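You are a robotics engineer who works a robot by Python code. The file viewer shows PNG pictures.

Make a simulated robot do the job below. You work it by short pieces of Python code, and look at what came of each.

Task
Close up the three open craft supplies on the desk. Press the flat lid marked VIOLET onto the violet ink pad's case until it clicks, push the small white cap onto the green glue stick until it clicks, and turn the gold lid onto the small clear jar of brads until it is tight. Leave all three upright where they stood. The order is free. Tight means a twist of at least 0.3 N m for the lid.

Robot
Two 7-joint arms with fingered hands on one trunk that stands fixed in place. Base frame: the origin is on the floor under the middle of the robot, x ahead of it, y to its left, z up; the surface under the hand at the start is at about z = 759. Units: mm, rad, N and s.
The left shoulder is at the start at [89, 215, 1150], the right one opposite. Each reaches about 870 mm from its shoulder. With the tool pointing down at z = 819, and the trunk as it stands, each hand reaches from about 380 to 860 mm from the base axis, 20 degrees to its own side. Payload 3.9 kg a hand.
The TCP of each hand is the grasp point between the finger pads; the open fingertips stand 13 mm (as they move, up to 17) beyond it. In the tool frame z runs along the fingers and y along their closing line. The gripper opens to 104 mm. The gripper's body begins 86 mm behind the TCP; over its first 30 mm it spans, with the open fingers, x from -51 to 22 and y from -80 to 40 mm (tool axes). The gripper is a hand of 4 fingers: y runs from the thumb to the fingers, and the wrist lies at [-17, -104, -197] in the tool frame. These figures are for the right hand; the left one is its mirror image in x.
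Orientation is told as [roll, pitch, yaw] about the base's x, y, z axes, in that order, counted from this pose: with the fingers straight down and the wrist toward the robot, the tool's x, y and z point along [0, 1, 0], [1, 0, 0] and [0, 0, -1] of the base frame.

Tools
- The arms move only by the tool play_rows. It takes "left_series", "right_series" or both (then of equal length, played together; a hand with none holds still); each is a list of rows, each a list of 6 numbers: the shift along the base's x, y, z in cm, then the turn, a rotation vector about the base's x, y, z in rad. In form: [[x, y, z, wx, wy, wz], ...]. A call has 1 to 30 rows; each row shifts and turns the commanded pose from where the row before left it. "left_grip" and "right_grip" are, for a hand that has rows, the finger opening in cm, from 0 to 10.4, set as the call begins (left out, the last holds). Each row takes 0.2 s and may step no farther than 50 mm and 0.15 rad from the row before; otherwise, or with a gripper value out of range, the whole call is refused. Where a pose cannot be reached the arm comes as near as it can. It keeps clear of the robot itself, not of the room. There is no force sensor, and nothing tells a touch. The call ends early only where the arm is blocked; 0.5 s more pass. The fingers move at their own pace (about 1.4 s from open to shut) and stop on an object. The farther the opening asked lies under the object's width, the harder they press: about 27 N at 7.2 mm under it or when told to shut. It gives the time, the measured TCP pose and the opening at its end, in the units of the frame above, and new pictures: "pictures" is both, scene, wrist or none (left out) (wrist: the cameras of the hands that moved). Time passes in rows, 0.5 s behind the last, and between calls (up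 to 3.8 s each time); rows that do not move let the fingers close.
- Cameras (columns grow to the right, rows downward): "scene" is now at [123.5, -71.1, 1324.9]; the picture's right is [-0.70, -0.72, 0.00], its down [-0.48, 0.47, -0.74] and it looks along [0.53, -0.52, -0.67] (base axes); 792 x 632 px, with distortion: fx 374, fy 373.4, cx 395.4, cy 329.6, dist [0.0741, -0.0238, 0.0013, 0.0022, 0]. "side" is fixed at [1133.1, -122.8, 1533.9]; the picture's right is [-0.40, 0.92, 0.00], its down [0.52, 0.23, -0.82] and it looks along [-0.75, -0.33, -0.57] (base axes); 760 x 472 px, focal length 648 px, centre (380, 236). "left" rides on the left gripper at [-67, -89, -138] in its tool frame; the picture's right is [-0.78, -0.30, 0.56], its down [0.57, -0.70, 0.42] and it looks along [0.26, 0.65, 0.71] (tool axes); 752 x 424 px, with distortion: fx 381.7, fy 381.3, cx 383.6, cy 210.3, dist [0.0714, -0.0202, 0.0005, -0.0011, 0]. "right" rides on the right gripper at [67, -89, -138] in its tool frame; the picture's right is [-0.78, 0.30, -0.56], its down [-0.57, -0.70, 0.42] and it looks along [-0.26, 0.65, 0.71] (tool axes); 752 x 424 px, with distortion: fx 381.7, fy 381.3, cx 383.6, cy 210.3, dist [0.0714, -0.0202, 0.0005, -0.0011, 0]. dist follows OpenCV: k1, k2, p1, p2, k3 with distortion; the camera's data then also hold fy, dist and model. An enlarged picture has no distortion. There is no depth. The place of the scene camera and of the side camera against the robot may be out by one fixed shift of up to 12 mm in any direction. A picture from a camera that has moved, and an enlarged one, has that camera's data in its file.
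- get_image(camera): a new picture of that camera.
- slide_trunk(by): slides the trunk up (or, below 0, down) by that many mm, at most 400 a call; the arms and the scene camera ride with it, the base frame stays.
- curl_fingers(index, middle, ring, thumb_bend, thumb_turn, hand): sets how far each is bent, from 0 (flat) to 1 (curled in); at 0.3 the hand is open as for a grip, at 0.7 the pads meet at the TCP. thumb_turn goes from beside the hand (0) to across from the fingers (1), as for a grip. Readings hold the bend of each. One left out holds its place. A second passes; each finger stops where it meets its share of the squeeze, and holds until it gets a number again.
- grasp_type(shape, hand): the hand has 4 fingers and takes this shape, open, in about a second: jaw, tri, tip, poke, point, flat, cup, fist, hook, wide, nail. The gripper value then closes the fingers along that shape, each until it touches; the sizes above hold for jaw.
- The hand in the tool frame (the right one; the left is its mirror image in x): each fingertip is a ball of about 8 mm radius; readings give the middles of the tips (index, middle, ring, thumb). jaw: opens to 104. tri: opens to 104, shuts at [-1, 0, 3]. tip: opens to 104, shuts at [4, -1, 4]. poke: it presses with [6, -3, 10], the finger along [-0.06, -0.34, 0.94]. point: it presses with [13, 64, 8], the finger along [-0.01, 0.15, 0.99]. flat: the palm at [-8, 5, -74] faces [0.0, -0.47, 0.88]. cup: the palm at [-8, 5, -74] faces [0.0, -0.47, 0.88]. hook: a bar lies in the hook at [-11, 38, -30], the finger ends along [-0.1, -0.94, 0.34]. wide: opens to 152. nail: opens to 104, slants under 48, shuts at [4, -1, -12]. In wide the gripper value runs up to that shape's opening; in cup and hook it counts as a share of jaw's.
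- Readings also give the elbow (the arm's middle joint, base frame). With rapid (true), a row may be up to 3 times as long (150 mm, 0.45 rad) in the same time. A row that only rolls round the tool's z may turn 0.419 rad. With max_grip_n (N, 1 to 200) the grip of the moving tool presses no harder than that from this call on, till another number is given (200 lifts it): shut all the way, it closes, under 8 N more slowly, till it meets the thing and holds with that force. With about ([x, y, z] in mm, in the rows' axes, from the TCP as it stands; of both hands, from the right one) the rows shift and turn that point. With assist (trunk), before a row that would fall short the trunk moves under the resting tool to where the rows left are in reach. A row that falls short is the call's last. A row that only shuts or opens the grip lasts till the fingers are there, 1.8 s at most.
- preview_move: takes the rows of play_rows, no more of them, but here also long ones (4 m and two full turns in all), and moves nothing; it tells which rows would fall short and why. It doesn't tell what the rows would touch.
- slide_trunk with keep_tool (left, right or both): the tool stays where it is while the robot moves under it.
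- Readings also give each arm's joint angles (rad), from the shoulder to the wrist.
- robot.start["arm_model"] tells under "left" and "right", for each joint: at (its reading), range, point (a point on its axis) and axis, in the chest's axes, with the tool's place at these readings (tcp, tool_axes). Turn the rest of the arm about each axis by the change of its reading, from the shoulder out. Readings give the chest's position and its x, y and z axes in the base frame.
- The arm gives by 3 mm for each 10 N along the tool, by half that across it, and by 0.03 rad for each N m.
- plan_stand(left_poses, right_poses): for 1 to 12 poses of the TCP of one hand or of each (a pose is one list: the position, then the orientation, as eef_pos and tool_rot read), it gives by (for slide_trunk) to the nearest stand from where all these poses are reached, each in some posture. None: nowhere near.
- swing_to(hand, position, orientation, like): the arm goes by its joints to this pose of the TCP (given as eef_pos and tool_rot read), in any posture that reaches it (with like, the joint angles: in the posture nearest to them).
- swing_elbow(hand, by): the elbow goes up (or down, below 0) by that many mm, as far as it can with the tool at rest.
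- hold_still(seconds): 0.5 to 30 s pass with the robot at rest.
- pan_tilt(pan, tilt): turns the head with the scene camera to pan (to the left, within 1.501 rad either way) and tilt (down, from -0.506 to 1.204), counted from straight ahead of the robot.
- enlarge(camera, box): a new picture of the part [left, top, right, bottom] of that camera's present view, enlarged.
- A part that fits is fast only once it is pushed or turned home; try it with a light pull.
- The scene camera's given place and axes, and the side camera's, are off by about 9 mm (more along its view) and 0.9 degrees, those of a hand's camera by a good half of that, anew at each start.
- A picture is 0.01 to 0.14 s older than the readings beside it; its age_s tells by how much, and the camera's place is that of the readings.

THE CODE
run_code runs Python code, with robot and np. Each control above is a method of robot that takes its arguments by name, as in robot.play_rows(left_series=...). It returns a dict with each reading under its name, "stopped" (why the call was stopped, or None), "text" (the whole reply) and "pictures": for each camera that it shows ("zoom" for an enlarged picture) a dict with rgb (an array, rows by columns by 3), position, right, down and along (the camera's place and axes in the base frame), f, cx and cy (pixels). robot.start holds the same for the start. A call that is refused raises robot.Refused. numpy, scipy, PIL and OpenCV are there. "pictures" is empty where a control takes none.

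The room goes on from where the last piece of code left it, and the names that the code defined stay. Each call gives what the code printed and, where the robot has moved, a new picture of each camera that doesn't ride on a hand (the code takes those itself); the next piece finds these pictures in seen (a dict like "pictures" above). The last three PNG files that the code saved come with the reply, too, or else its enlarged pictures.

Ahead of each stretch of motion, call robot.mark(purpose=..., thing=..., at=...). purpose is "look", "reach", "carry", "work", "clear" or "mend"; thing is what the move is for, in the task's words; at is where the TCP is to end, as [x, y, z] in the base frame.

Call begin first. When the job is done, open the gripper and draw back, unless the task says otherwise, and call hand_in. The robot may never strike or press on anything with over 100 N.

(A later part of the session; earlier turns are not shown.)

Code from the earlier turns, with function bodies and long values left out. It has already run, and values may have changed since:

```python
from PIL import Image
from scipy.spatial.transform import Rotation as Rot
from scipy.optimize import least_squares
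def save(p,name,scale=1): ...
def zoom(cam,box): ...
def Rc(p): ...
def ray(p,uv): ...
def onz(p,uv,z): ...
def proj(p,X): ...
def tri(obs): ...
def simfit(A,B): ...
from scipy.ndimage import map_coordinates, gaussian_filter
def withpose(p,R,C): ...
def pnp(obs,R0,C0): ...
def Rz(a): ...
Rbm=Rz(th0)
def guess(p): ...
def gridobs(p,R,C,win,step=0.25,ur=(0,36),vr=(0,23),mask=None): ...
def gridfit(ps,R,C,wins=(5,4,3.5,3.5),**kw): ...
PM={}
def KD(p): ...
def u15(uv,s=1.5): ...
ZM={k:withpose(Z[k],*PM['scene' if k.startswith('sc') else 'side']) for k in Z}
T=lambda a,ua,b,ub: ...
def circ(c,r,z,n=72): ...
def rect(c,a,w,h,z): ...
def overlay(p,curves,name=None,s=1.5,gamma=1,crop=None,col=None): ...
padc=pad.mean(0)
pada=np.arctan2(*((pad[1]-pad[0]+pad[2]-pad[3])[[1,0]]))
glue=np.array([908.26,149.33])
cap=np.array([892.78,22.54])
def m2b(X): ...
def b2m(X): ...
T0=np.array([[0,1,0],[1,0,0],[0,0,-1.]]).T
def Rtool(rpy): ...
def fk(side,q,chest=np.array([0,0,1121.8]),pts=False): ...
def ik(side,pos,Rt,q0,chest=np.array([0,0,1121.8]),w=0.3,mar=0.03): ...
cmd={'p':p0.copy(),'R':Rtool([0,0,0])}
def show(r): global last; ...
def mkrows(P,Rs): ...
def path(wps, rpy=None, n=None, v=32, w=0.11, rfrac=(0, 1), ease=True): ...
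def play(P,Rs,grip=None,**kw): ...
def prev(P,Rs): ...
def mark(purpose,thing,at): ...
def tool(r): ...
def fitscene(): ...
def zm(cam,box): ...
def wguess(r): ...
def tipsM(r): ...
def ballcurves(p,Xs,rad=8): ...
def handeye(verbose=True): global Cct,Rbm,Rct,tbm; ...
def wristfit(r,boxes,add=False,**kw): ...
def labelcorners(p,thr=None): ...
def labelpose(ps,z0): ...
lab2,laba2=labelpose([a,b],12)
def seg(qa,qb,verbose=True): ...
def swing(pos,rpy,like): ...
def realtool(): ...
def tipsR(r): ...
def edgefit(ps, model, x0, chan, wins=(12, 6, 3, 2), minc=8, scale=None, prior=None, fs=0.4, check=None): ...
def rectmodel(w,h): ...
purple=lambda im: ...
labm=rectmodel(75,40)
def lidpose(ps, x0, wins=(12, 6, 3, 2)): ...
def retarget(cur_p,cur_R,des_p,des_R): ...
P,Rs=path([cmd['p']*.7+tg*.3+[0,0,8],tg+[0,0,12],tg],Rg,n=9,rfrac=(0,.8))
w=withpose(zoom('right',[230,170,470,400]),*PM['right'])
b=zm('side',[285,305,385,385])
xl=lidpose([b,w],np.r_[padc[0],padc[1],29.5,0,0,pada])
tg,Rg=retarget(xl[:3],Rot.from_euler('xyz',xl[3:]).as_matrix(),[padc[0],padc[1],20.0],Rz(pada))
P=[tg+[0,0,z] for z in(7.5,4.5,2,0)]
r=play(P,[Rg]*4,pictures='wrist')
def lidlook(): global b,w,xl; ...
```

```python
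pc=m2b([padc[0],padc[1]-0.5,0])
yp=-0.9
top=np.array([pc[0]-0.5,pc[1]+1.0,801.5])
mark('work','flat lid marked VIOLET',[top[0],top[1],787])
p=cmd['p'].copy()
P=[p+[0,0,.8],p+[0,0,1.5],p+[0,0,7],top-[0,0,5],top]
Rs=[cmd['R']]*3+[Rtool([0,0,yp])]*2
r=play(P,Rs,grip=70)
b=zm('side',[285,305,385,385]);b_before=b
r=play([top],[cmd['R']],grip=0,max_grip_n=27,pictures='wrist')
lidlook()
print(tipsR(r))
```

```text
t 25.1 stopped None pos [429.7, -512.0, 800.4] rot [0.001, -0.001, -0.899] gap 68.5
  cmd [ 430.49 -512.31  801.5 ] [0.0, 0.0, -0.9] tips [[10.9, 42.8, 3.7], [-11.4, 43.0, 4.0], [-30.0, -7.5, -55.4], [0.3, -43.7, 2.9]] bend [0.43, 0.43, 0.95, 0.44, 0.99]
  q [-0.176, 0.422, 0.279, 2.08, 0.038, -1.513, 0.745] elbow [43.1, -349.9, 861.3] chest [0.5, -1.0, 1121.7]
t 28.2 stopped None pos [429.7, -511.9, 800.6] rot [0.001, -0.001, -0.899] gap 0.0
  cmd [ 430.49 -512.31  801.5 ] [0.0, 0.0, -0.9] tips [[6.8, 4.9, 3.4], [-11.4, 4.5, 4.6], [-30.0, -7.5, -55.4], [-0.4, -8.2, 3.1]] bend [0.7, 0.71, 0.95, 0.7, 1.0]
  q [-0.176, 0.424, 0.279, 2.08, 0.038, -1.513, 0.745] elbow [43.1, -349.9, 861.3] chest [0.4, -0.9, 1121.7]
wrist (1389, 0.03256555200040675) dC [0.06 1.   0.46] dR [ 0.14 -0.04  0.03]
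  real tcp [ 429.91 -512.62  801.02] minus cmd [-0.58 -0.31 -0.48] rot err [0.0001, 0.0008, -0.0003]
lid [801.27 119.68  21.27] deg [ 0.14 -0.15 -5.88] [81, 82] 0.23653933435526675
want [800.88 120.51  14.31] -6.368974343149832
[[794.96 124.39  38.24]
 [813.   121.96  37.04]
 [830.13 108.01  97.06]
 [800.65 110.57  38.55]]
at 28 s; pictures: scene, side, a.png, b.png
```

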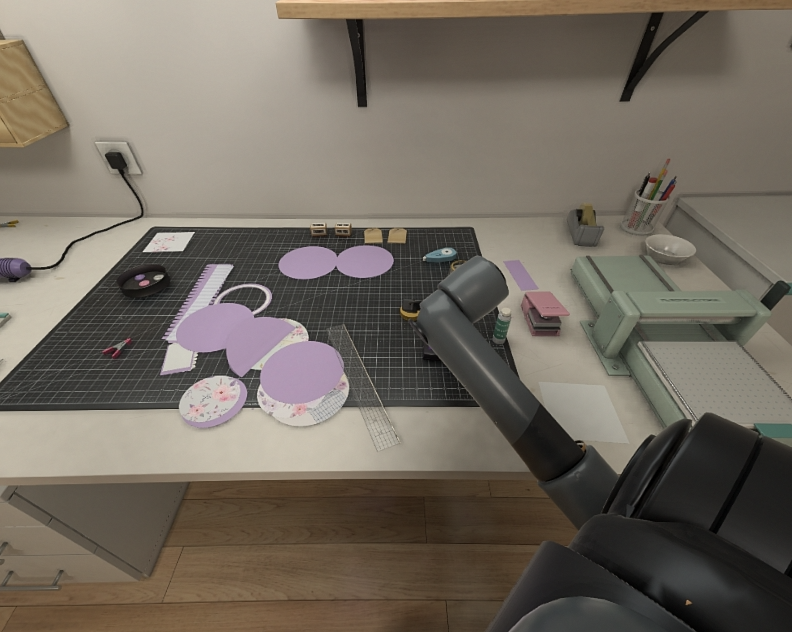

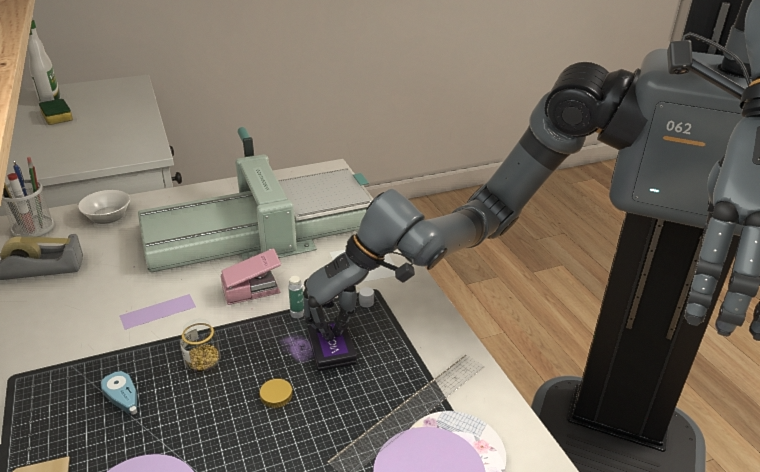

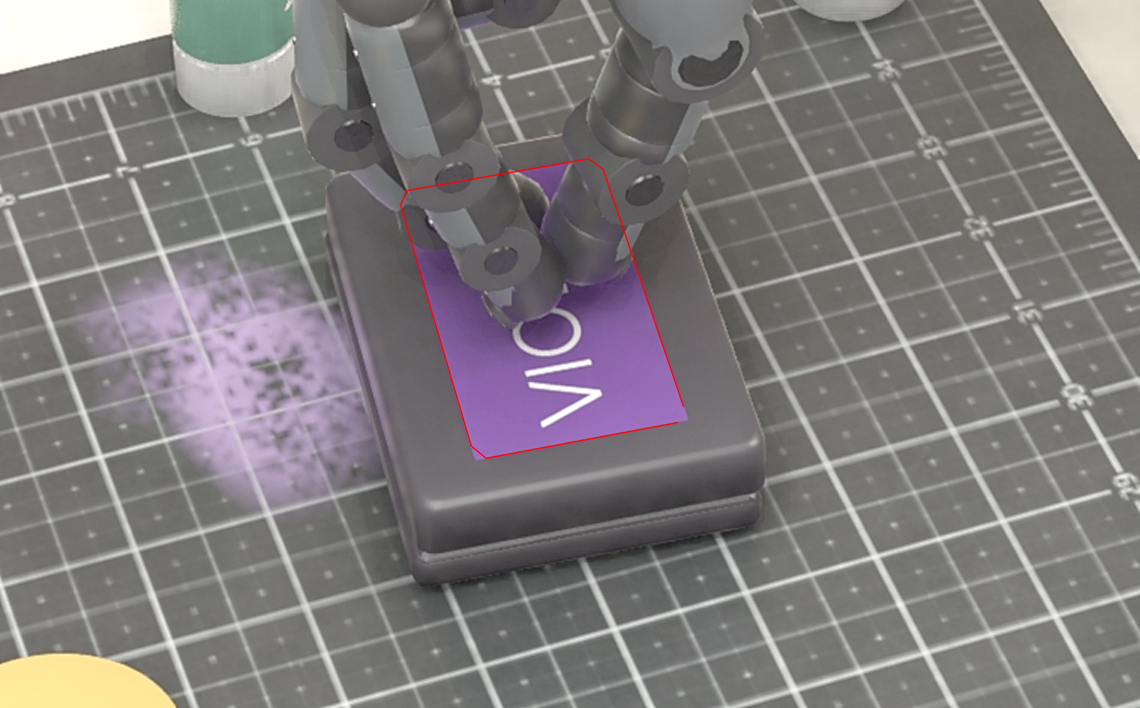

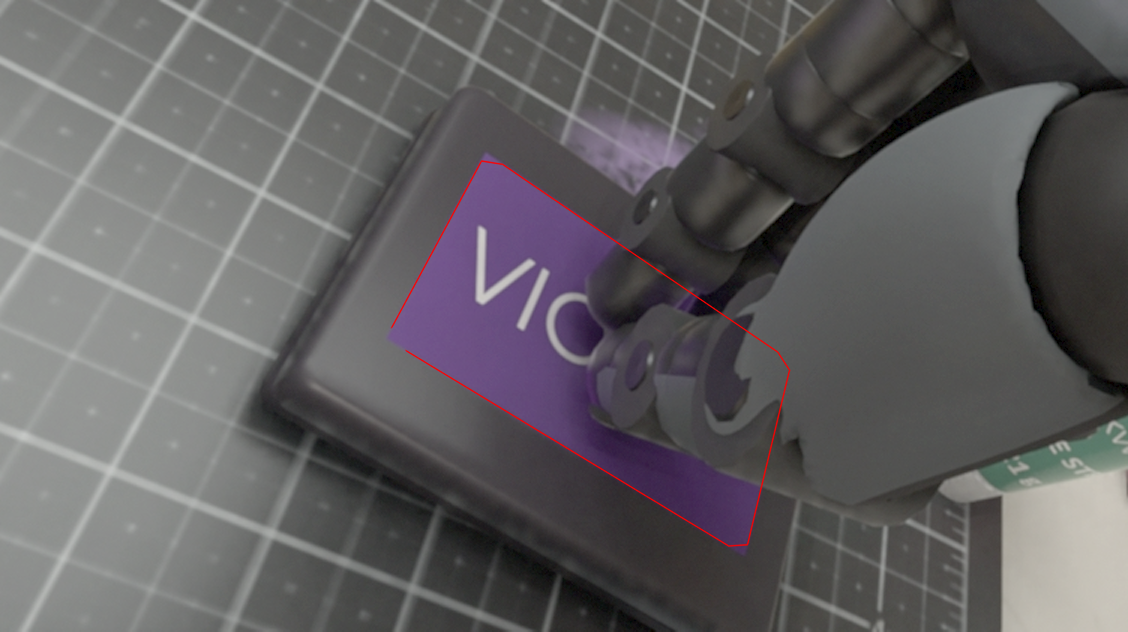

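```python
p=cmd['p']+[1.5,0,0]
P=[np.array([p[0],p[1],z]) for z in(798,795,792,789,786.5,786.5)]
r=play(P,[cmd['R']]*len(P),pictures='wrist')
lidlook();print(tipsR(r))
Image.fromarray(np.hstack([overlay(x,[],s=3,gamma=.6)[700:1250,750:1600] for x in(b_before,b)])).save('c.png')
```

```text
t 29.7 stopped None pos [432.2, -513.1, 796.4] rot [0.007, -0.012, -0.899] gap 0.0
  cmd [ 431.99 -512.31  786.5 ] [0.0, 0.0, -0.9] tips [[7.4, 2.6, 2.5], [-9.9, -1.8, 2.1], [-30.7, -4.9, -63.8], [-0.7, -3.8, 1.7]] bend [0.71, 0.73, 1.0, 0.73, 1.0]
  q [-0.178, 0.415, 0.272, 2.059, 0.024, -1.478, 0.752] elbow [44.5, -347.4, 860.8] chest [-1.2, 1.1, 1122.5]
wrist (1357, 0.030420355699814543) dC [-0.93  0.6  -1.27] dR [ 0.1 -0.1 -0. ]
  real tcp [ 432.86 -512.98  795.21] minus cmd [ 0.87 -0.67  8.71] rot err [-0.0058, -0.0114, -0.0008]
lid [801.02 119.95  21.23] deg [ 0.13 -0.16 -5.86] [84, 80] 0.22253598745860267
want [800.88 120.51  14.31] -6.368974343149832
[[792.26 124.54  33.4 ]
 [808.96 118.23  33.65]
 [829.56 112.03  99.4 ]
 [799.6  117.27  34.08]]
at 30 s; pictures: scene, side, a.png, b.png, c.png
```

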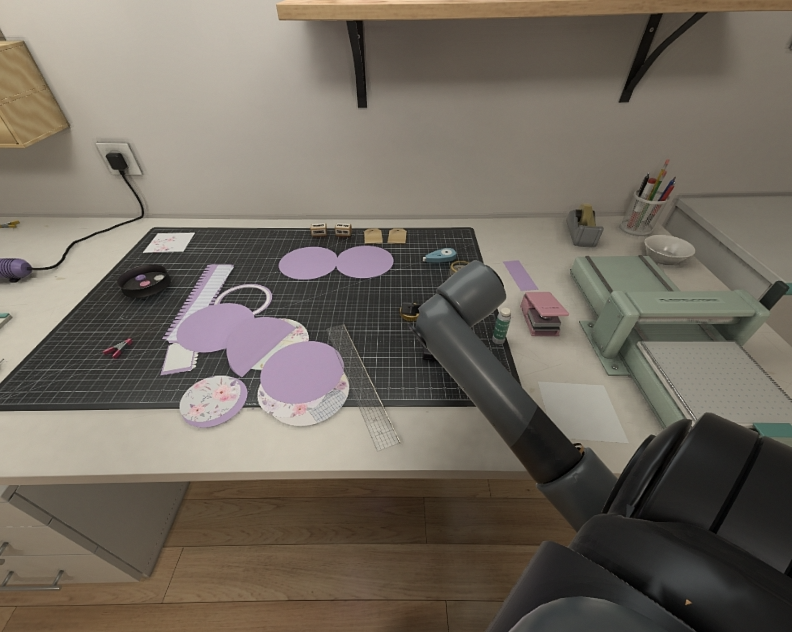

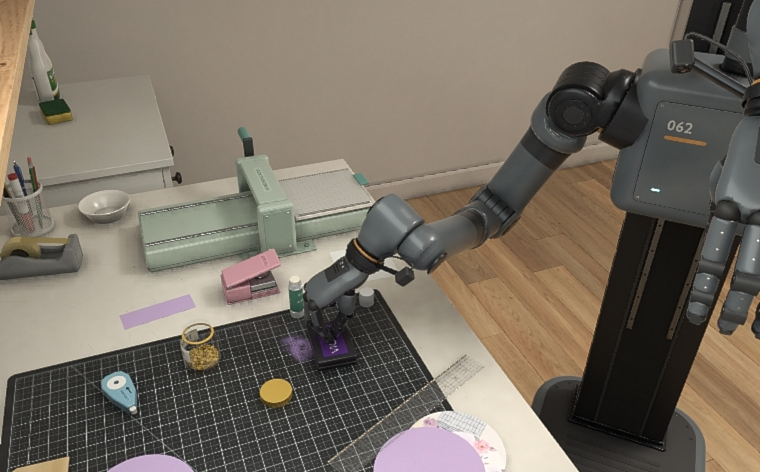

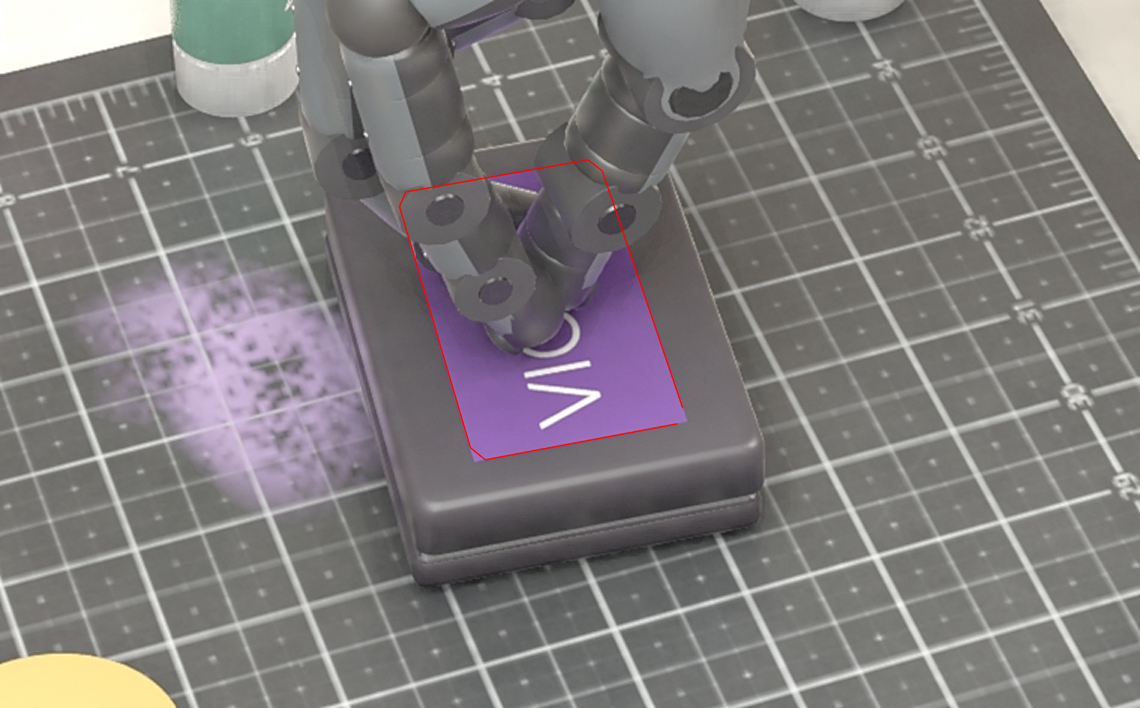

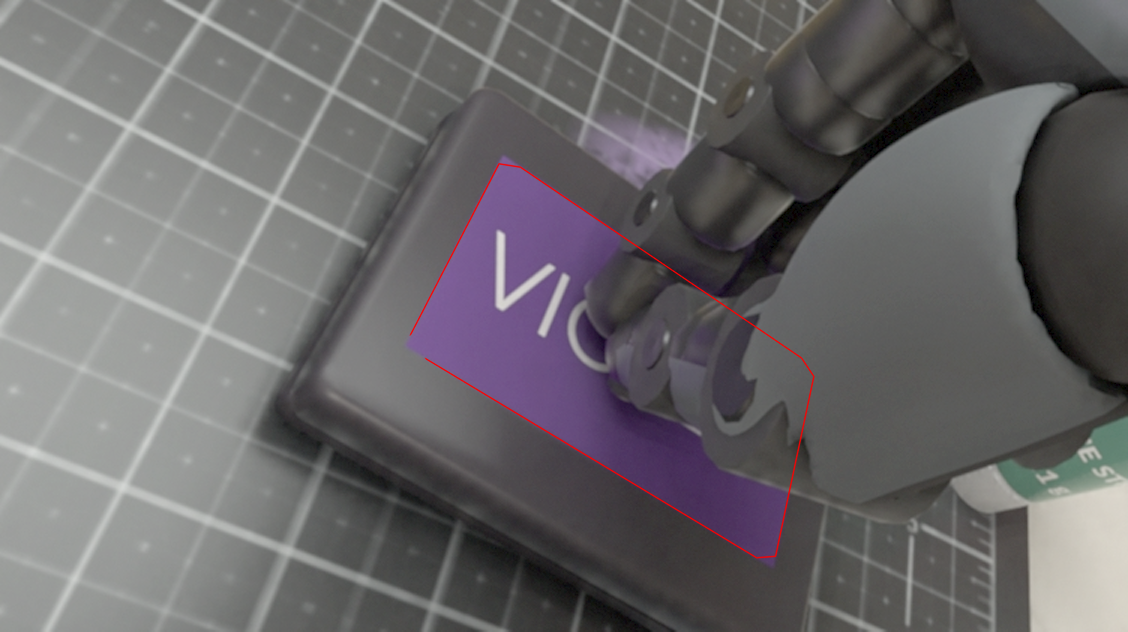

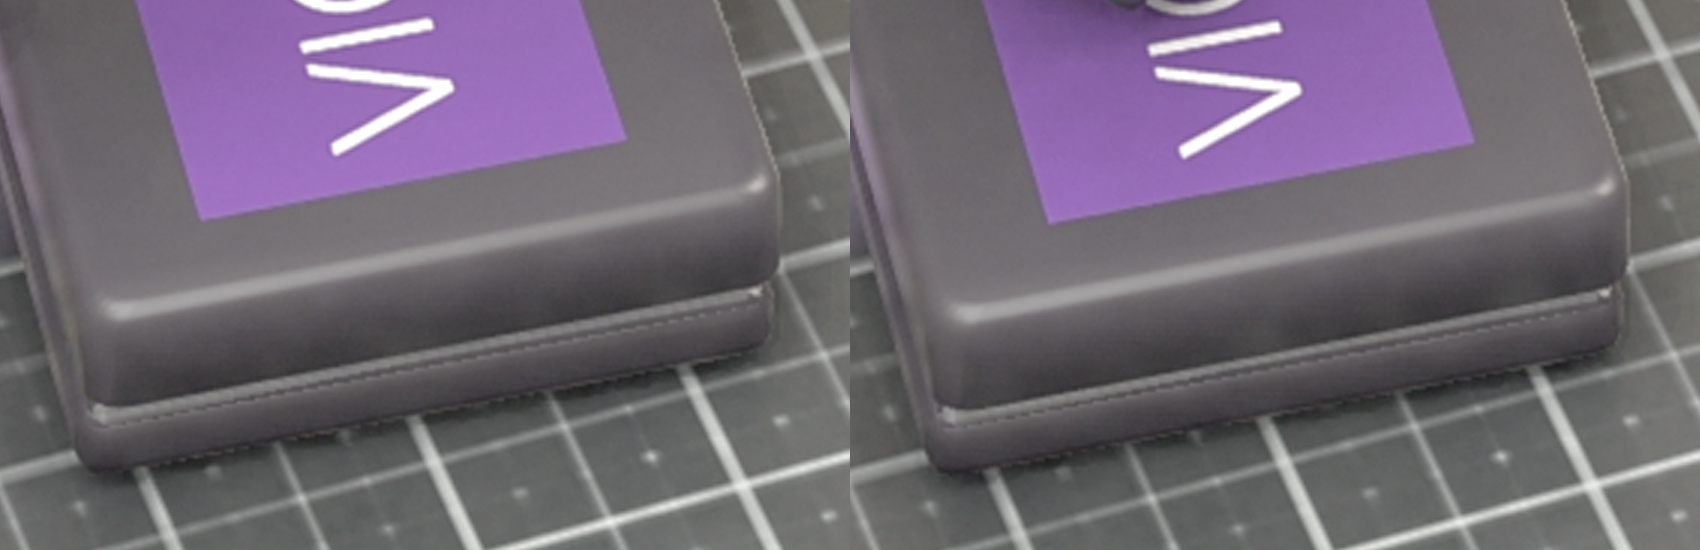

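```python
b29=b
P=[np.array([p[0],p[1],z]) for z in(784,781.5,781.5)]
r=play(P,[cmd['R']]*len(P),pictures='wrist')
lidlook();print(tipsR(r))
Image.fromarray(np.hstack([overlay(x,[],s=3,gamma=.6)[700:1250,750:1600] for x in(b29,b)])).save('c.png')
Image.fromarray(np.hstack([overlay(ZM['si_b'],[rect(padc,pada,95,65,9.3),rect(padc,pada,80,50,9.3)],s=4,gamma=.6)[1450:1880,1180:2000],overlay(ZM['si_b'],[],s=4,gamma=.6)[1450:1880,1180:2000]])).save('a.png')
```

```text
t 30.4 stopped None pos [432.5, -513.3, 796.1] rot [0.011, -0.019, -0.898] gap 0.0
  cmd [ 431.99 -512.31  781.5 ] [0.0, 0.0, -0.9] tips [[7.4, 2.6, 2.5], [-9.9, -1.8, 2.1], [-29.7, -4.4, -65.3], [-0.7, -3.8, 1.7]] bend [0.71, 0.73, 1.0, 0.73, 1.0]
  q [-0.18, 0.414, 0.271, 2.058, 0.019, -1.466, 0.754] elbow [45.4, -347.1, 861.1] chest [-1.7, 2.3, 1121.3]
wrist (1389, 0.032609357966603865) dC [-0.99  0.52 -1.25] dR [ 0.1  -0.15 -0.05]
  real tcp [ 433.09 -513.17  795.01] minus cmd [ 1.1  -0.86 13.51] rot err [-0.0095, -0.0192, -0.0006]
lid [800.97 120.04  21.21] deg [ 0.16 -0.19 -5.88] [81, 80] 0.23015018855337788
want [800.88 120.51  14.31] -6.368974343149832
[[792.23 124.86  33.25]
 [808.93 118.55  33.4 ]
 [828.79 112.39 100.55]
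 [799.56 117.58  33.85]]
at 30 s; pictures: scene, side, b.png, c.png, a.png
```

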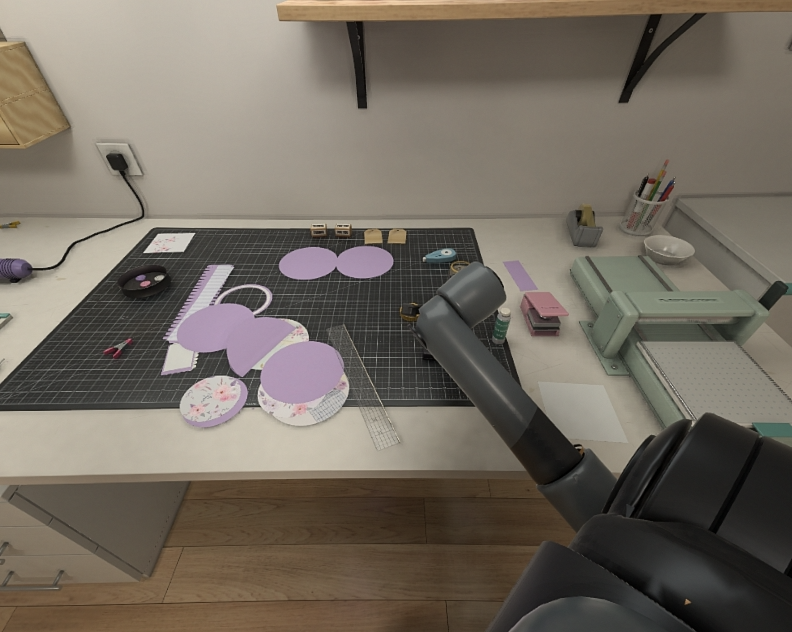

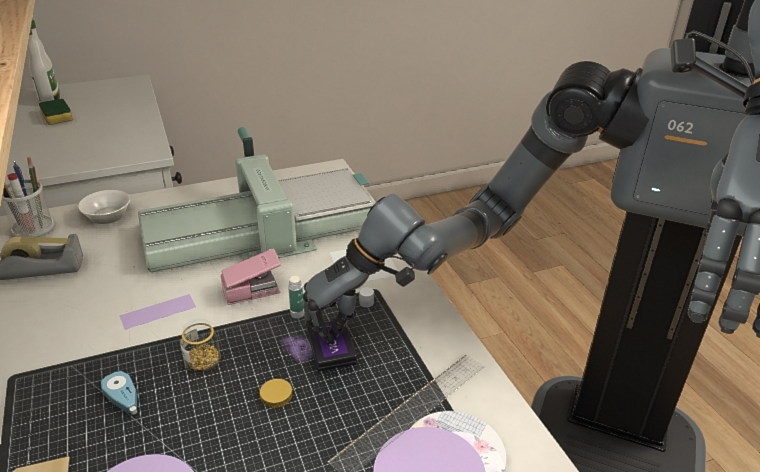

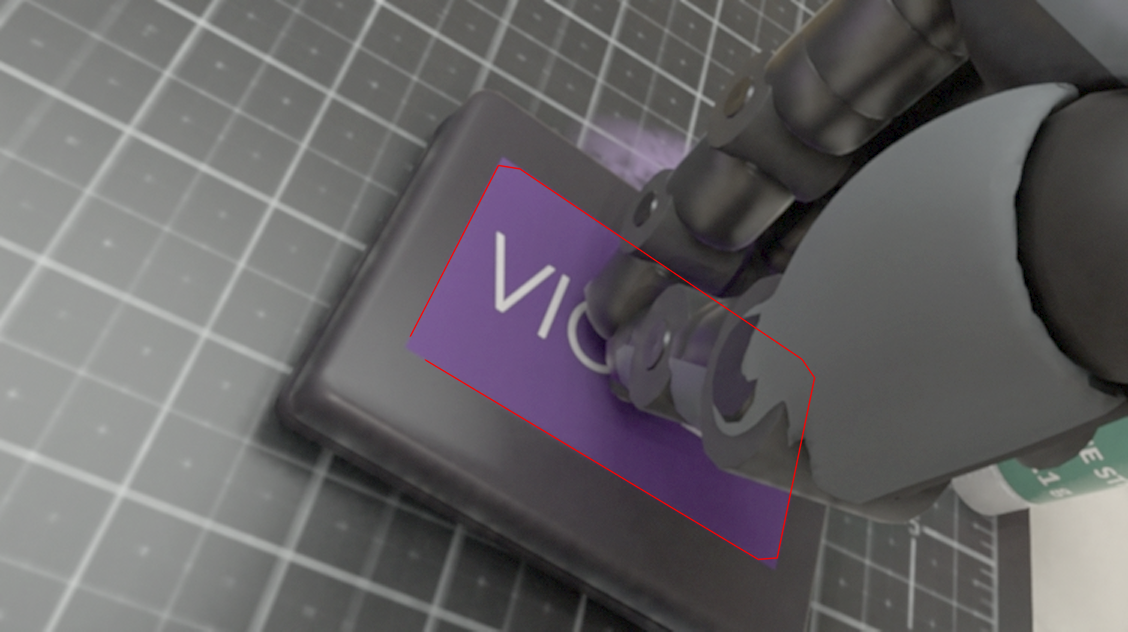

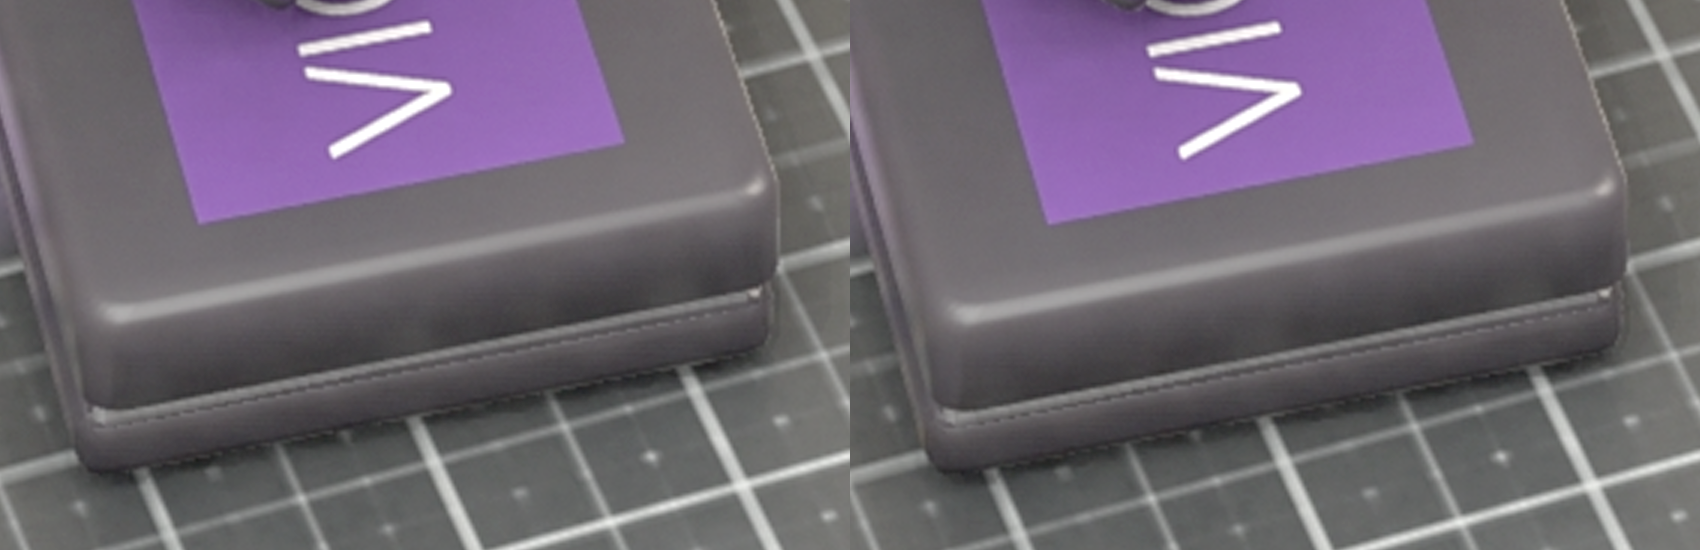

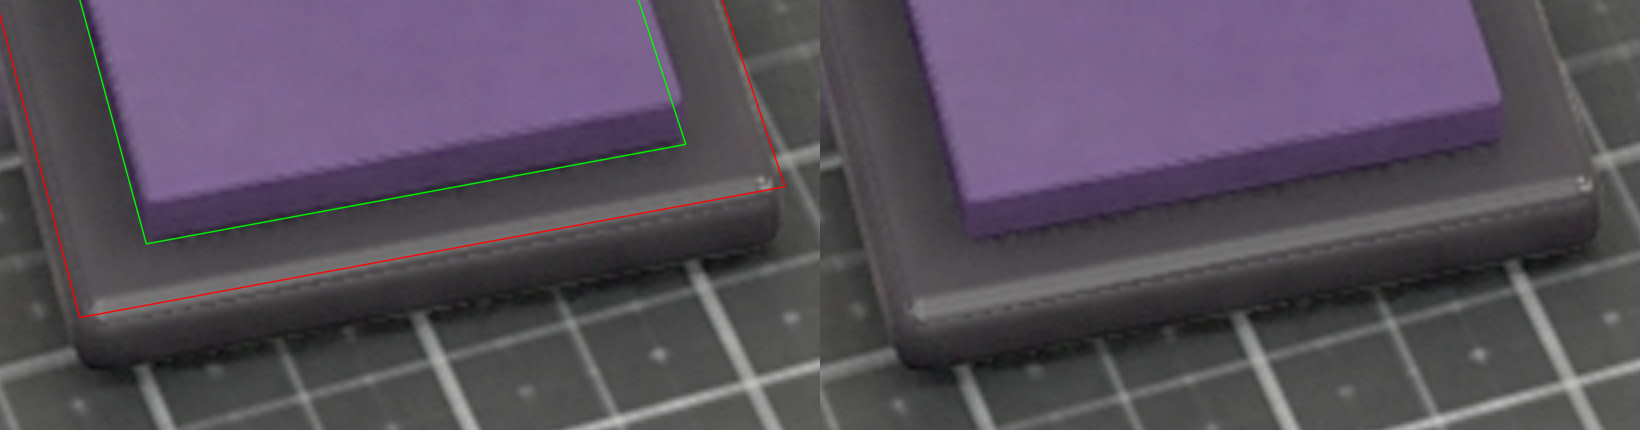

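```python
mark('work','flat lid marked VIOLET',[431.2,-514.2,785.5])
P=[np.array([p[0],p[1],z]) for z in(791,799,802)]
r=play(P,[cmd['R']]*3)
g=np.array([431.3,-514.1,782.3]);Rg=Rtool([0,0.012,-0.899])
P=[np.r_[g[:2],z] for z in(802,802,802,802,801,796,789,784,782.3)]
r=play(P,[Rg]*len(P),grip=76)
b0=zm('side',[285,305,385,385])
r=play([g],[Rg],grip=50,max_grip_n=9)
b1=zm('side',[285,305,385,385])
r=play([g+[0,0,1.5],g+[0,0,3.8]],[Rg]*2,pictures='wrist')
lidlook()
Image.fromarray(np.hstack([overlay(x,[],s=3,gamma=.6)[700:1250,750:1600] for x in(b0,b)])).save('c.png')
```

```text
t 31.5 stopped None pos [432.5, -512.7, 801.1] rot [-0.001, 0.0, -0.899] gap 0.0
  cmd [ 431.99 -512.31  802.  ] [0.0, 0.0, -0.9] tips [[7.3, 4.3, 3.5], [-9.9, -1.8, 2.1], [-29.7, -4.4, -65.3], [-1.3, -3.1, 0.4]] bend [0.71, 0.72, 1.0, 0.73, 1.0]
  q [-0.173, 0.436, 0.276, 2.075, 0.045, -1.513, 0.754] elbow [45.1, -352.0, 863.2] chest [-0.8, 0.3, 1122.1]
t 33.5 stopped None pos [431.3, -514.3, 781.9] rot [-0.001, 0.01, -0.899] gap 74.2
  cmd [ 431.3 -514.1  782.3] [0.0, 0.012, -0.899] tips [[11.6, 45.5, 4.6], [-11.0, 46.3, 3.3], [-30.1, -7.1, -53.6], [0.1, -46.9, 2.7]] bend [0.41, 0.41, 0.95, 0.42, 0.99]
  q [-0.187, 0.421, 0.265, 2.037, 0.037, -1.464, 0.756] elbow [40.5, -346.1, 863.6] chest [-0.9, 0.4, 1122.2]
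t 34.6 stopped None pos [431.2, -514.2, 781.8] rot [-0.001, 0.01, -0.899] gap 61.1
  cmd [ 431.3 -514.1  782.3] [0.0, 0.012, -0.899] tips [[9.4, 38.8, 3.9], [-11.3, 39.5, 4.1], [-29.7, -6.5, -58.8], [0.7, -38.9, 2.6]] bend [0.46, 0.46, 0.98, 0.47, 1.0]
  q [-0.187, 0.421, 0.265, 2.037, 0.035, -1.464, 0.756] elbow [40.5, -346.1, 863.6] chest [-0.8, 0.4, 1122.2]
t 35.5 stopped None pos [430.8, -514.7, 785.6] rot [-0.001, 0.011, -0.899] gap 60.3
  cmd [ 431.3 -514.1  786.1] [0.0, 0.012, -0.899] tips [[9.4, 38.8, 3.9], [-11.3, 39.5, 4.1], [-29.8, -5.5, -64.0], [0.7, -38.9, 2.6]] bend [0.46, 0.46, 1.0, 0.48, 1.0]
  q [-0.182, 0.422, 0.267, 2.042, 0.038, -1.477, 0.756] elbow [40.7, -348.7, 861.7] chest [-0.8, 0.4, 1122.2]
wrist (1135, 0.03293801658336423) dC [-1.23  0.5   0.16] dR [ 0.04 -0.11 -0.04]
  real tcp [ 431.78 -514.37  785.91] minus cmd [ 0.48 -0.27 -0.19] rot err [-0.0027, 0.0005, -0.0017]
lid [799.79 121.77  25.19] deg [-0.12 -0.42 -6.06] [120, 75] 0.24304475368126452
want [800.88 120.51  14.31] -6.368974343149832
at 35 s; pictures: scene, side, a.png, b.png, c.png
```

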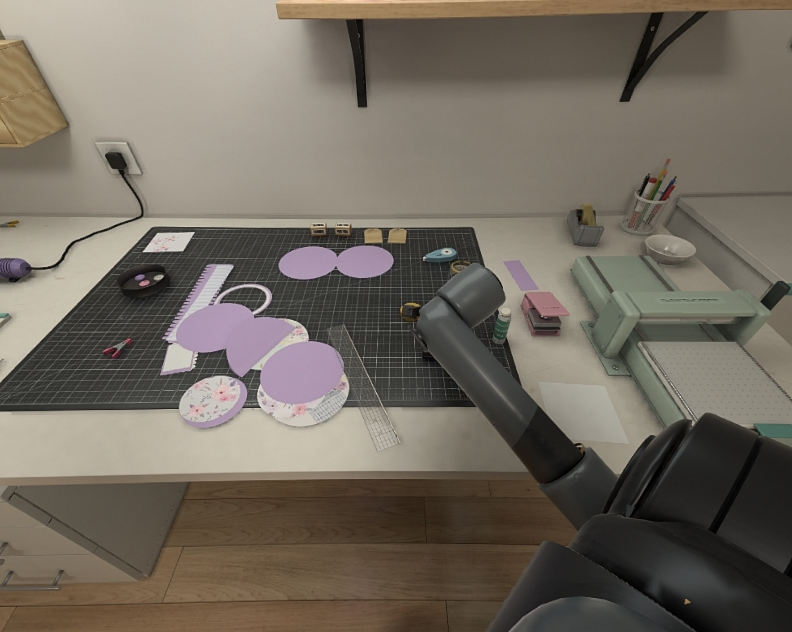

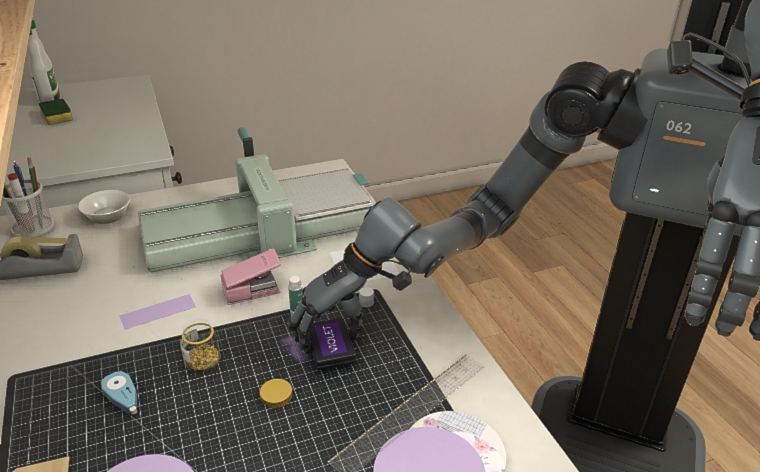

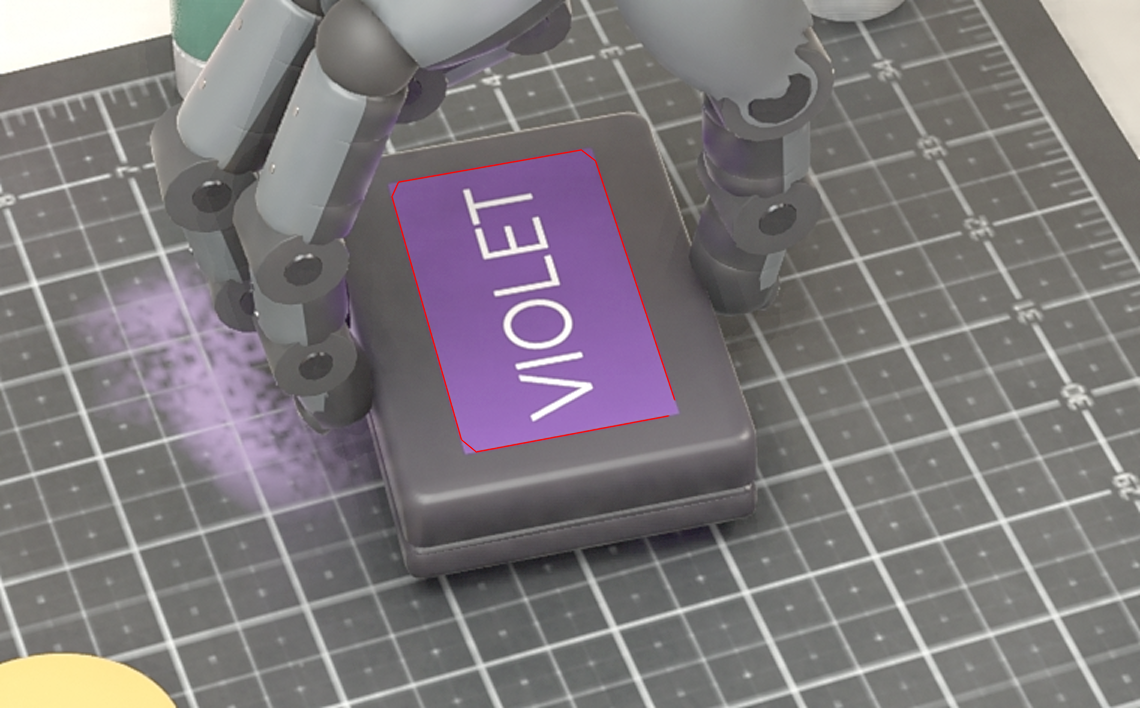

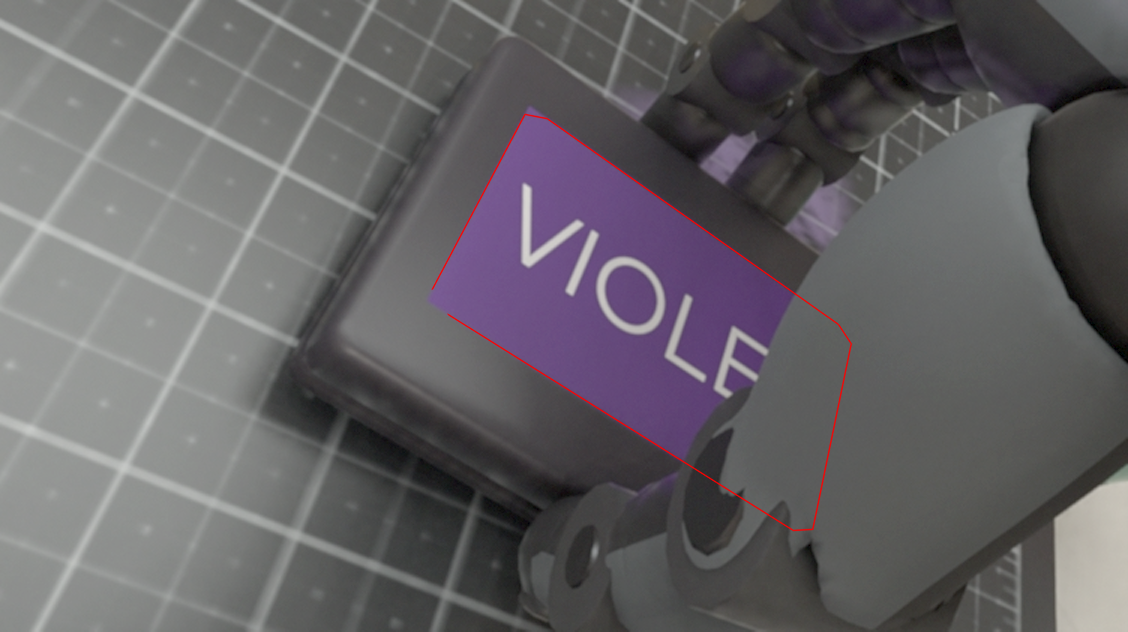

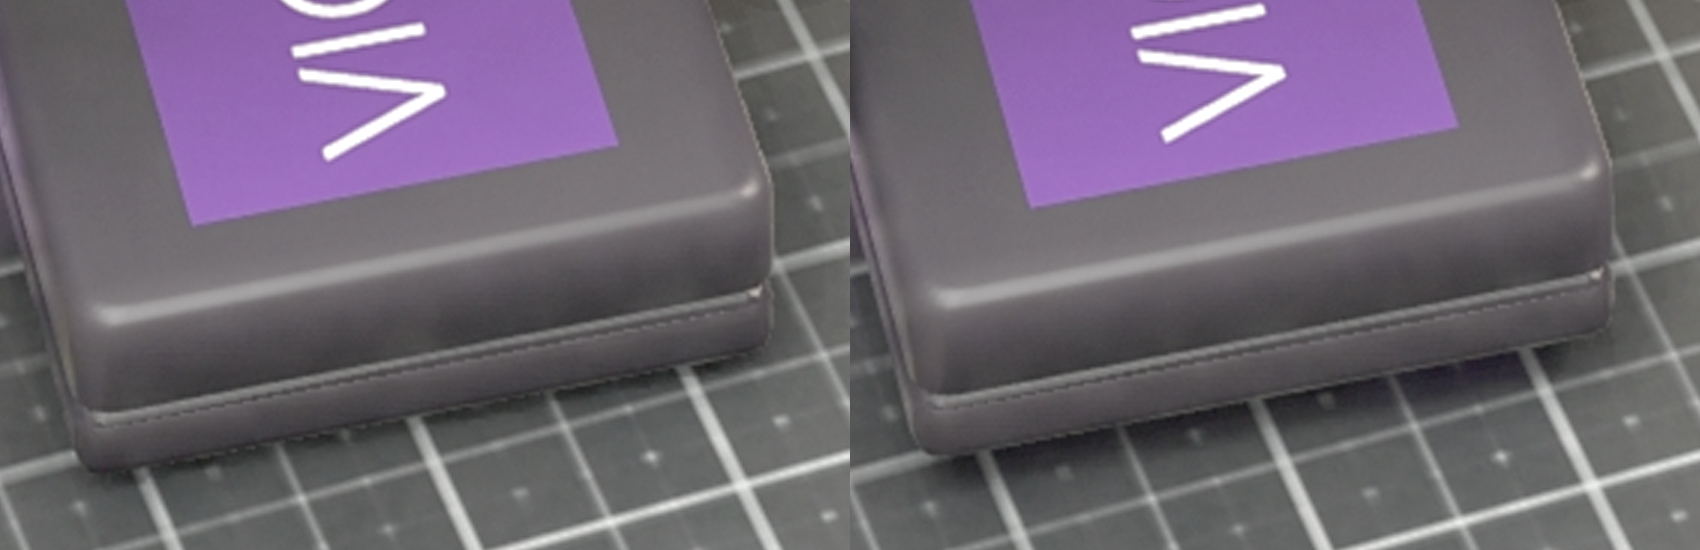

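```python
def cylmodel(ps,rad,h0,h1,top=True,bottom=False):
    # x = [cx,cy,cz,rx,ry,(r)] ; silhouette sides + far half of the top rim (+ near half of the bottom rim)
    def m(x,j):
        r_=x[5] if len(x)>5 else rad
        R=Rot.from_rotvec([x[3],x[4],0]).as_matrix();c=x[:3];v=R.T@(ps[j]['position']-c);a0=np.arctan2(v[1],v[0]);da=np.arccos(r_/np.hypot(v[0],v[1]))
        pt=lambda a,z,rr=r_: np.c_[rr*np.cos(a)+0*z,rr*np.sin(a)+0*z,z+0*a]
        zs=np.linspace(h0+2,h1-2,25)
        A=[pt(a0+da,zs),pt(a0-da,zs)];B=[pt(a0+da,zs-.1),pt(a0-da,zs+.1)]
        if top: a=a0+np.linspace(da+.3,2*np.pi-da-.3,30);A.append(pt(a,np.array(h1-.3),r_-.3));B.append(pt(a-.01,np.array(h1-.3),r_-.3))
        if bottom: a=a0+np.linspace(-da+.3,da-.3,30);A.append(pt(a,np.array(h0*1.)));B.append(pt(a-.01,np.array(h0*1.)))
        return np.vstack(A)@R.T+c,np.vstack(B)@R.T+c
    return m
def outward(m,ps,x0):
    def mm(x,j):
        A,B=m(x,j);return (A,B) if sg[j] else (A,2*A-B)
    sg=[]
    for j,p in enumerate(ps):
        a,b_=[proj(p,q) for q in m(np.array(x0,float),j)];t=b_-a;n=np.c_[-t[:,1],t[:,0]];sg.append((n*(a-a.mean(0))).sum()>0)
    return mm
gray=lambda im: im.mean(2)
ps=[ZM['sc_b'],ZM['si_b'],ZM['si_c']]
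x0=[cap[0],cap[1],26.5,0,0,13]
xc,n,e=edgefit(ps,outward(cylmodel(ps,13,-26.5,0),ps,x0),x0,gray,wins=(5,3,2),scale=[1,1,1,.01,.01,1],prior=lambda x:x[3:5]*1e3);print('cap',xc,n,e)
ps=[ZM['sc_a'],ZM['sc_b'],ZM['si_b']]
green=lambda im: im[...,1]-im[...,0]
x0=[glue[0],glue[1],60,0,0,12.4]
xg,n,e=edgefit(ps,outward(cylmodel(ps,12.4,-42,0,top=False),ps,x0),x0,green,wins=(5,3,2),scale=[1,1,1,.01,.01,1],prior=lambda x:np.r_[x[3:5]*1e3,x[2]-60]);print('glue',xg,n,e)
cv=[circ(xg,xg[5],63),circ(xg,10.7,72),circ(xg,9.3,79.6)]
A=overlay(ZM['sc_b'],cv,s=5,gamma=.8)[180:760,2720:3280];B=overlay(ZM['si_b'],cv,s=6,gamma=.8)[100:680,1020:1580]
Image.fromarray(np.hstack([A,B])).save('a.png')
mark('clear','flat lid marked VIOLET',[431,-514,805])
r=play([g+[0,0,1.5],g-[0,0,0.3]],[Rg]*2)
P=[g+[0,0,z] for z in(0,0.5,7,18,27)]
r=play(P,[Rg]*5,grip=74)
capB=m2b([xc[0],xc[1],0]);yc=-0.75
hov=np.array([capB[0],capB[1],810.]);tg=np.array([capB[0],capB[1],759.4+18+3.5])
off=Rtool([0,0,yc])@np.array([-1,0.5,0]);hov-=off;tg-=off
mark('reach','small white cap',tg)
P,Rs=path([cmd['p']*.5+hov*.5+[0,0,8],hov+[0,0,8],tg],[0,0,yc],n=10,rfrac=(0,.7));prev(P,Rs)
r=play(P,Rs,grip=48,pictures='wrist')
wz=wristfit(r,[[0,100,400,424],[100,0,500,220],[400,0,752,260]],add=True);pt,Rt=realtool();print(tipsR(r),xc)
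w=withpose(zoom('right',[280,190,480,380]),*PM['right']);b=zm('side',[326,255,406,325])
overlay(b,ballcurves(b,tipsR(r)),'b.png',gamma=.7);overlay(w,ballcurves(w,tipsR(r))+[circ(xc,13,26.5)],'c.png',gamma=.7)
```

```text
cap [892.87  22.6   26.95   0.    -0.    13.22] [80, 80, 80] 0.24490692982251744
glue [908.81 149.47  60.    -0.    -0.    12.57] [49, 49, 48] 0.26564005248671246
t 36.3 stopped None pos [430.6, -514.6, 782.0] rot [-0.001, 0.01, -0.899] gap 60.3
  cmd [ 431.3 -514.1  782. ] [0.0, 0.012, -0.899] tips [[9.4, 38.8, 3.9], [-11.3, 39.5, 4.1], [-29.8, -5.5, -64.0], [0.7, -38.9, 2.6]] bend [0.46, 0.46, 1.0, 0.48, 1.0]
  q [-0.187, 0.419, 0.264, 2.037, 0.035, -1.464, 0.756] elbow [41.5, -346.2, 860.1] chest [-0.7, 0.4, 1122.2]
t 38.5 stopped None pos [431.1, -515.0, 809.9] rot [-0.001, 0.01, -0.899] gap 73.2
  cmd [ 431.3 -514.1  809.3] [0.0, 0.012, -0.899] tips [[10.7, 43.1, 3.3], [-11.2, 45.4, 3.4], [-30.5, -6.8, -54.4], [-0.7, -46.3, 3.0]] bend [0.42, 0.41, 0.95, 0.42, 0.99]
  q [-0.159, 0.442, 0.291, 2.084, 0.061, -1.545, 0.738] elbow [48.3, -356.2, 863.5] chest [-0.8, 0.5, 1122.2]
every row is in reach
t 40.9 stopped None pos [296.7, -509.4, 781.8] rot [0.001, -0.001, -0.751] gap 48.7
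  cmd [ 297.39 -508.    780.9 ] [0.0, 0.0, -0.75] tips [[9.8, 32.4, 4.1], [-10.8, 32.3, 3.8], [-30.5, -6.8, -54.4], [0.1, -32.9, 2.6]] bend [0.51, 0.51, 0.95, 0.51, 1.0]
  q [-0.618, 0.243, 0.429, 2.377, 0.206, -1.295, 0.478] elbow [-90.1, -293.7, 883.8] chest [-1.0, 0.6, 1121.7]
wrist (879, 0.0415436967080095) dC [-1.19  0.05 -0.26] dR [ 0.09 -0.01  0.01]
  real tcp [ 297.31 -508.58  781.49] minus cmd [-0.09 -0.58  0.59] rot err [0.0003, -0.0001, -0.0019]
[[881.39  54.44  18.01]
 [901.98  55.09  18.29]
 [923.12  16.75  76.49]
 [893.47 -10.46  19.52]] [892.87  22.6   26.95   0.    -0.    13.22]
at 41 s; pictures: scene, side, a.png, b.png, c.png
```

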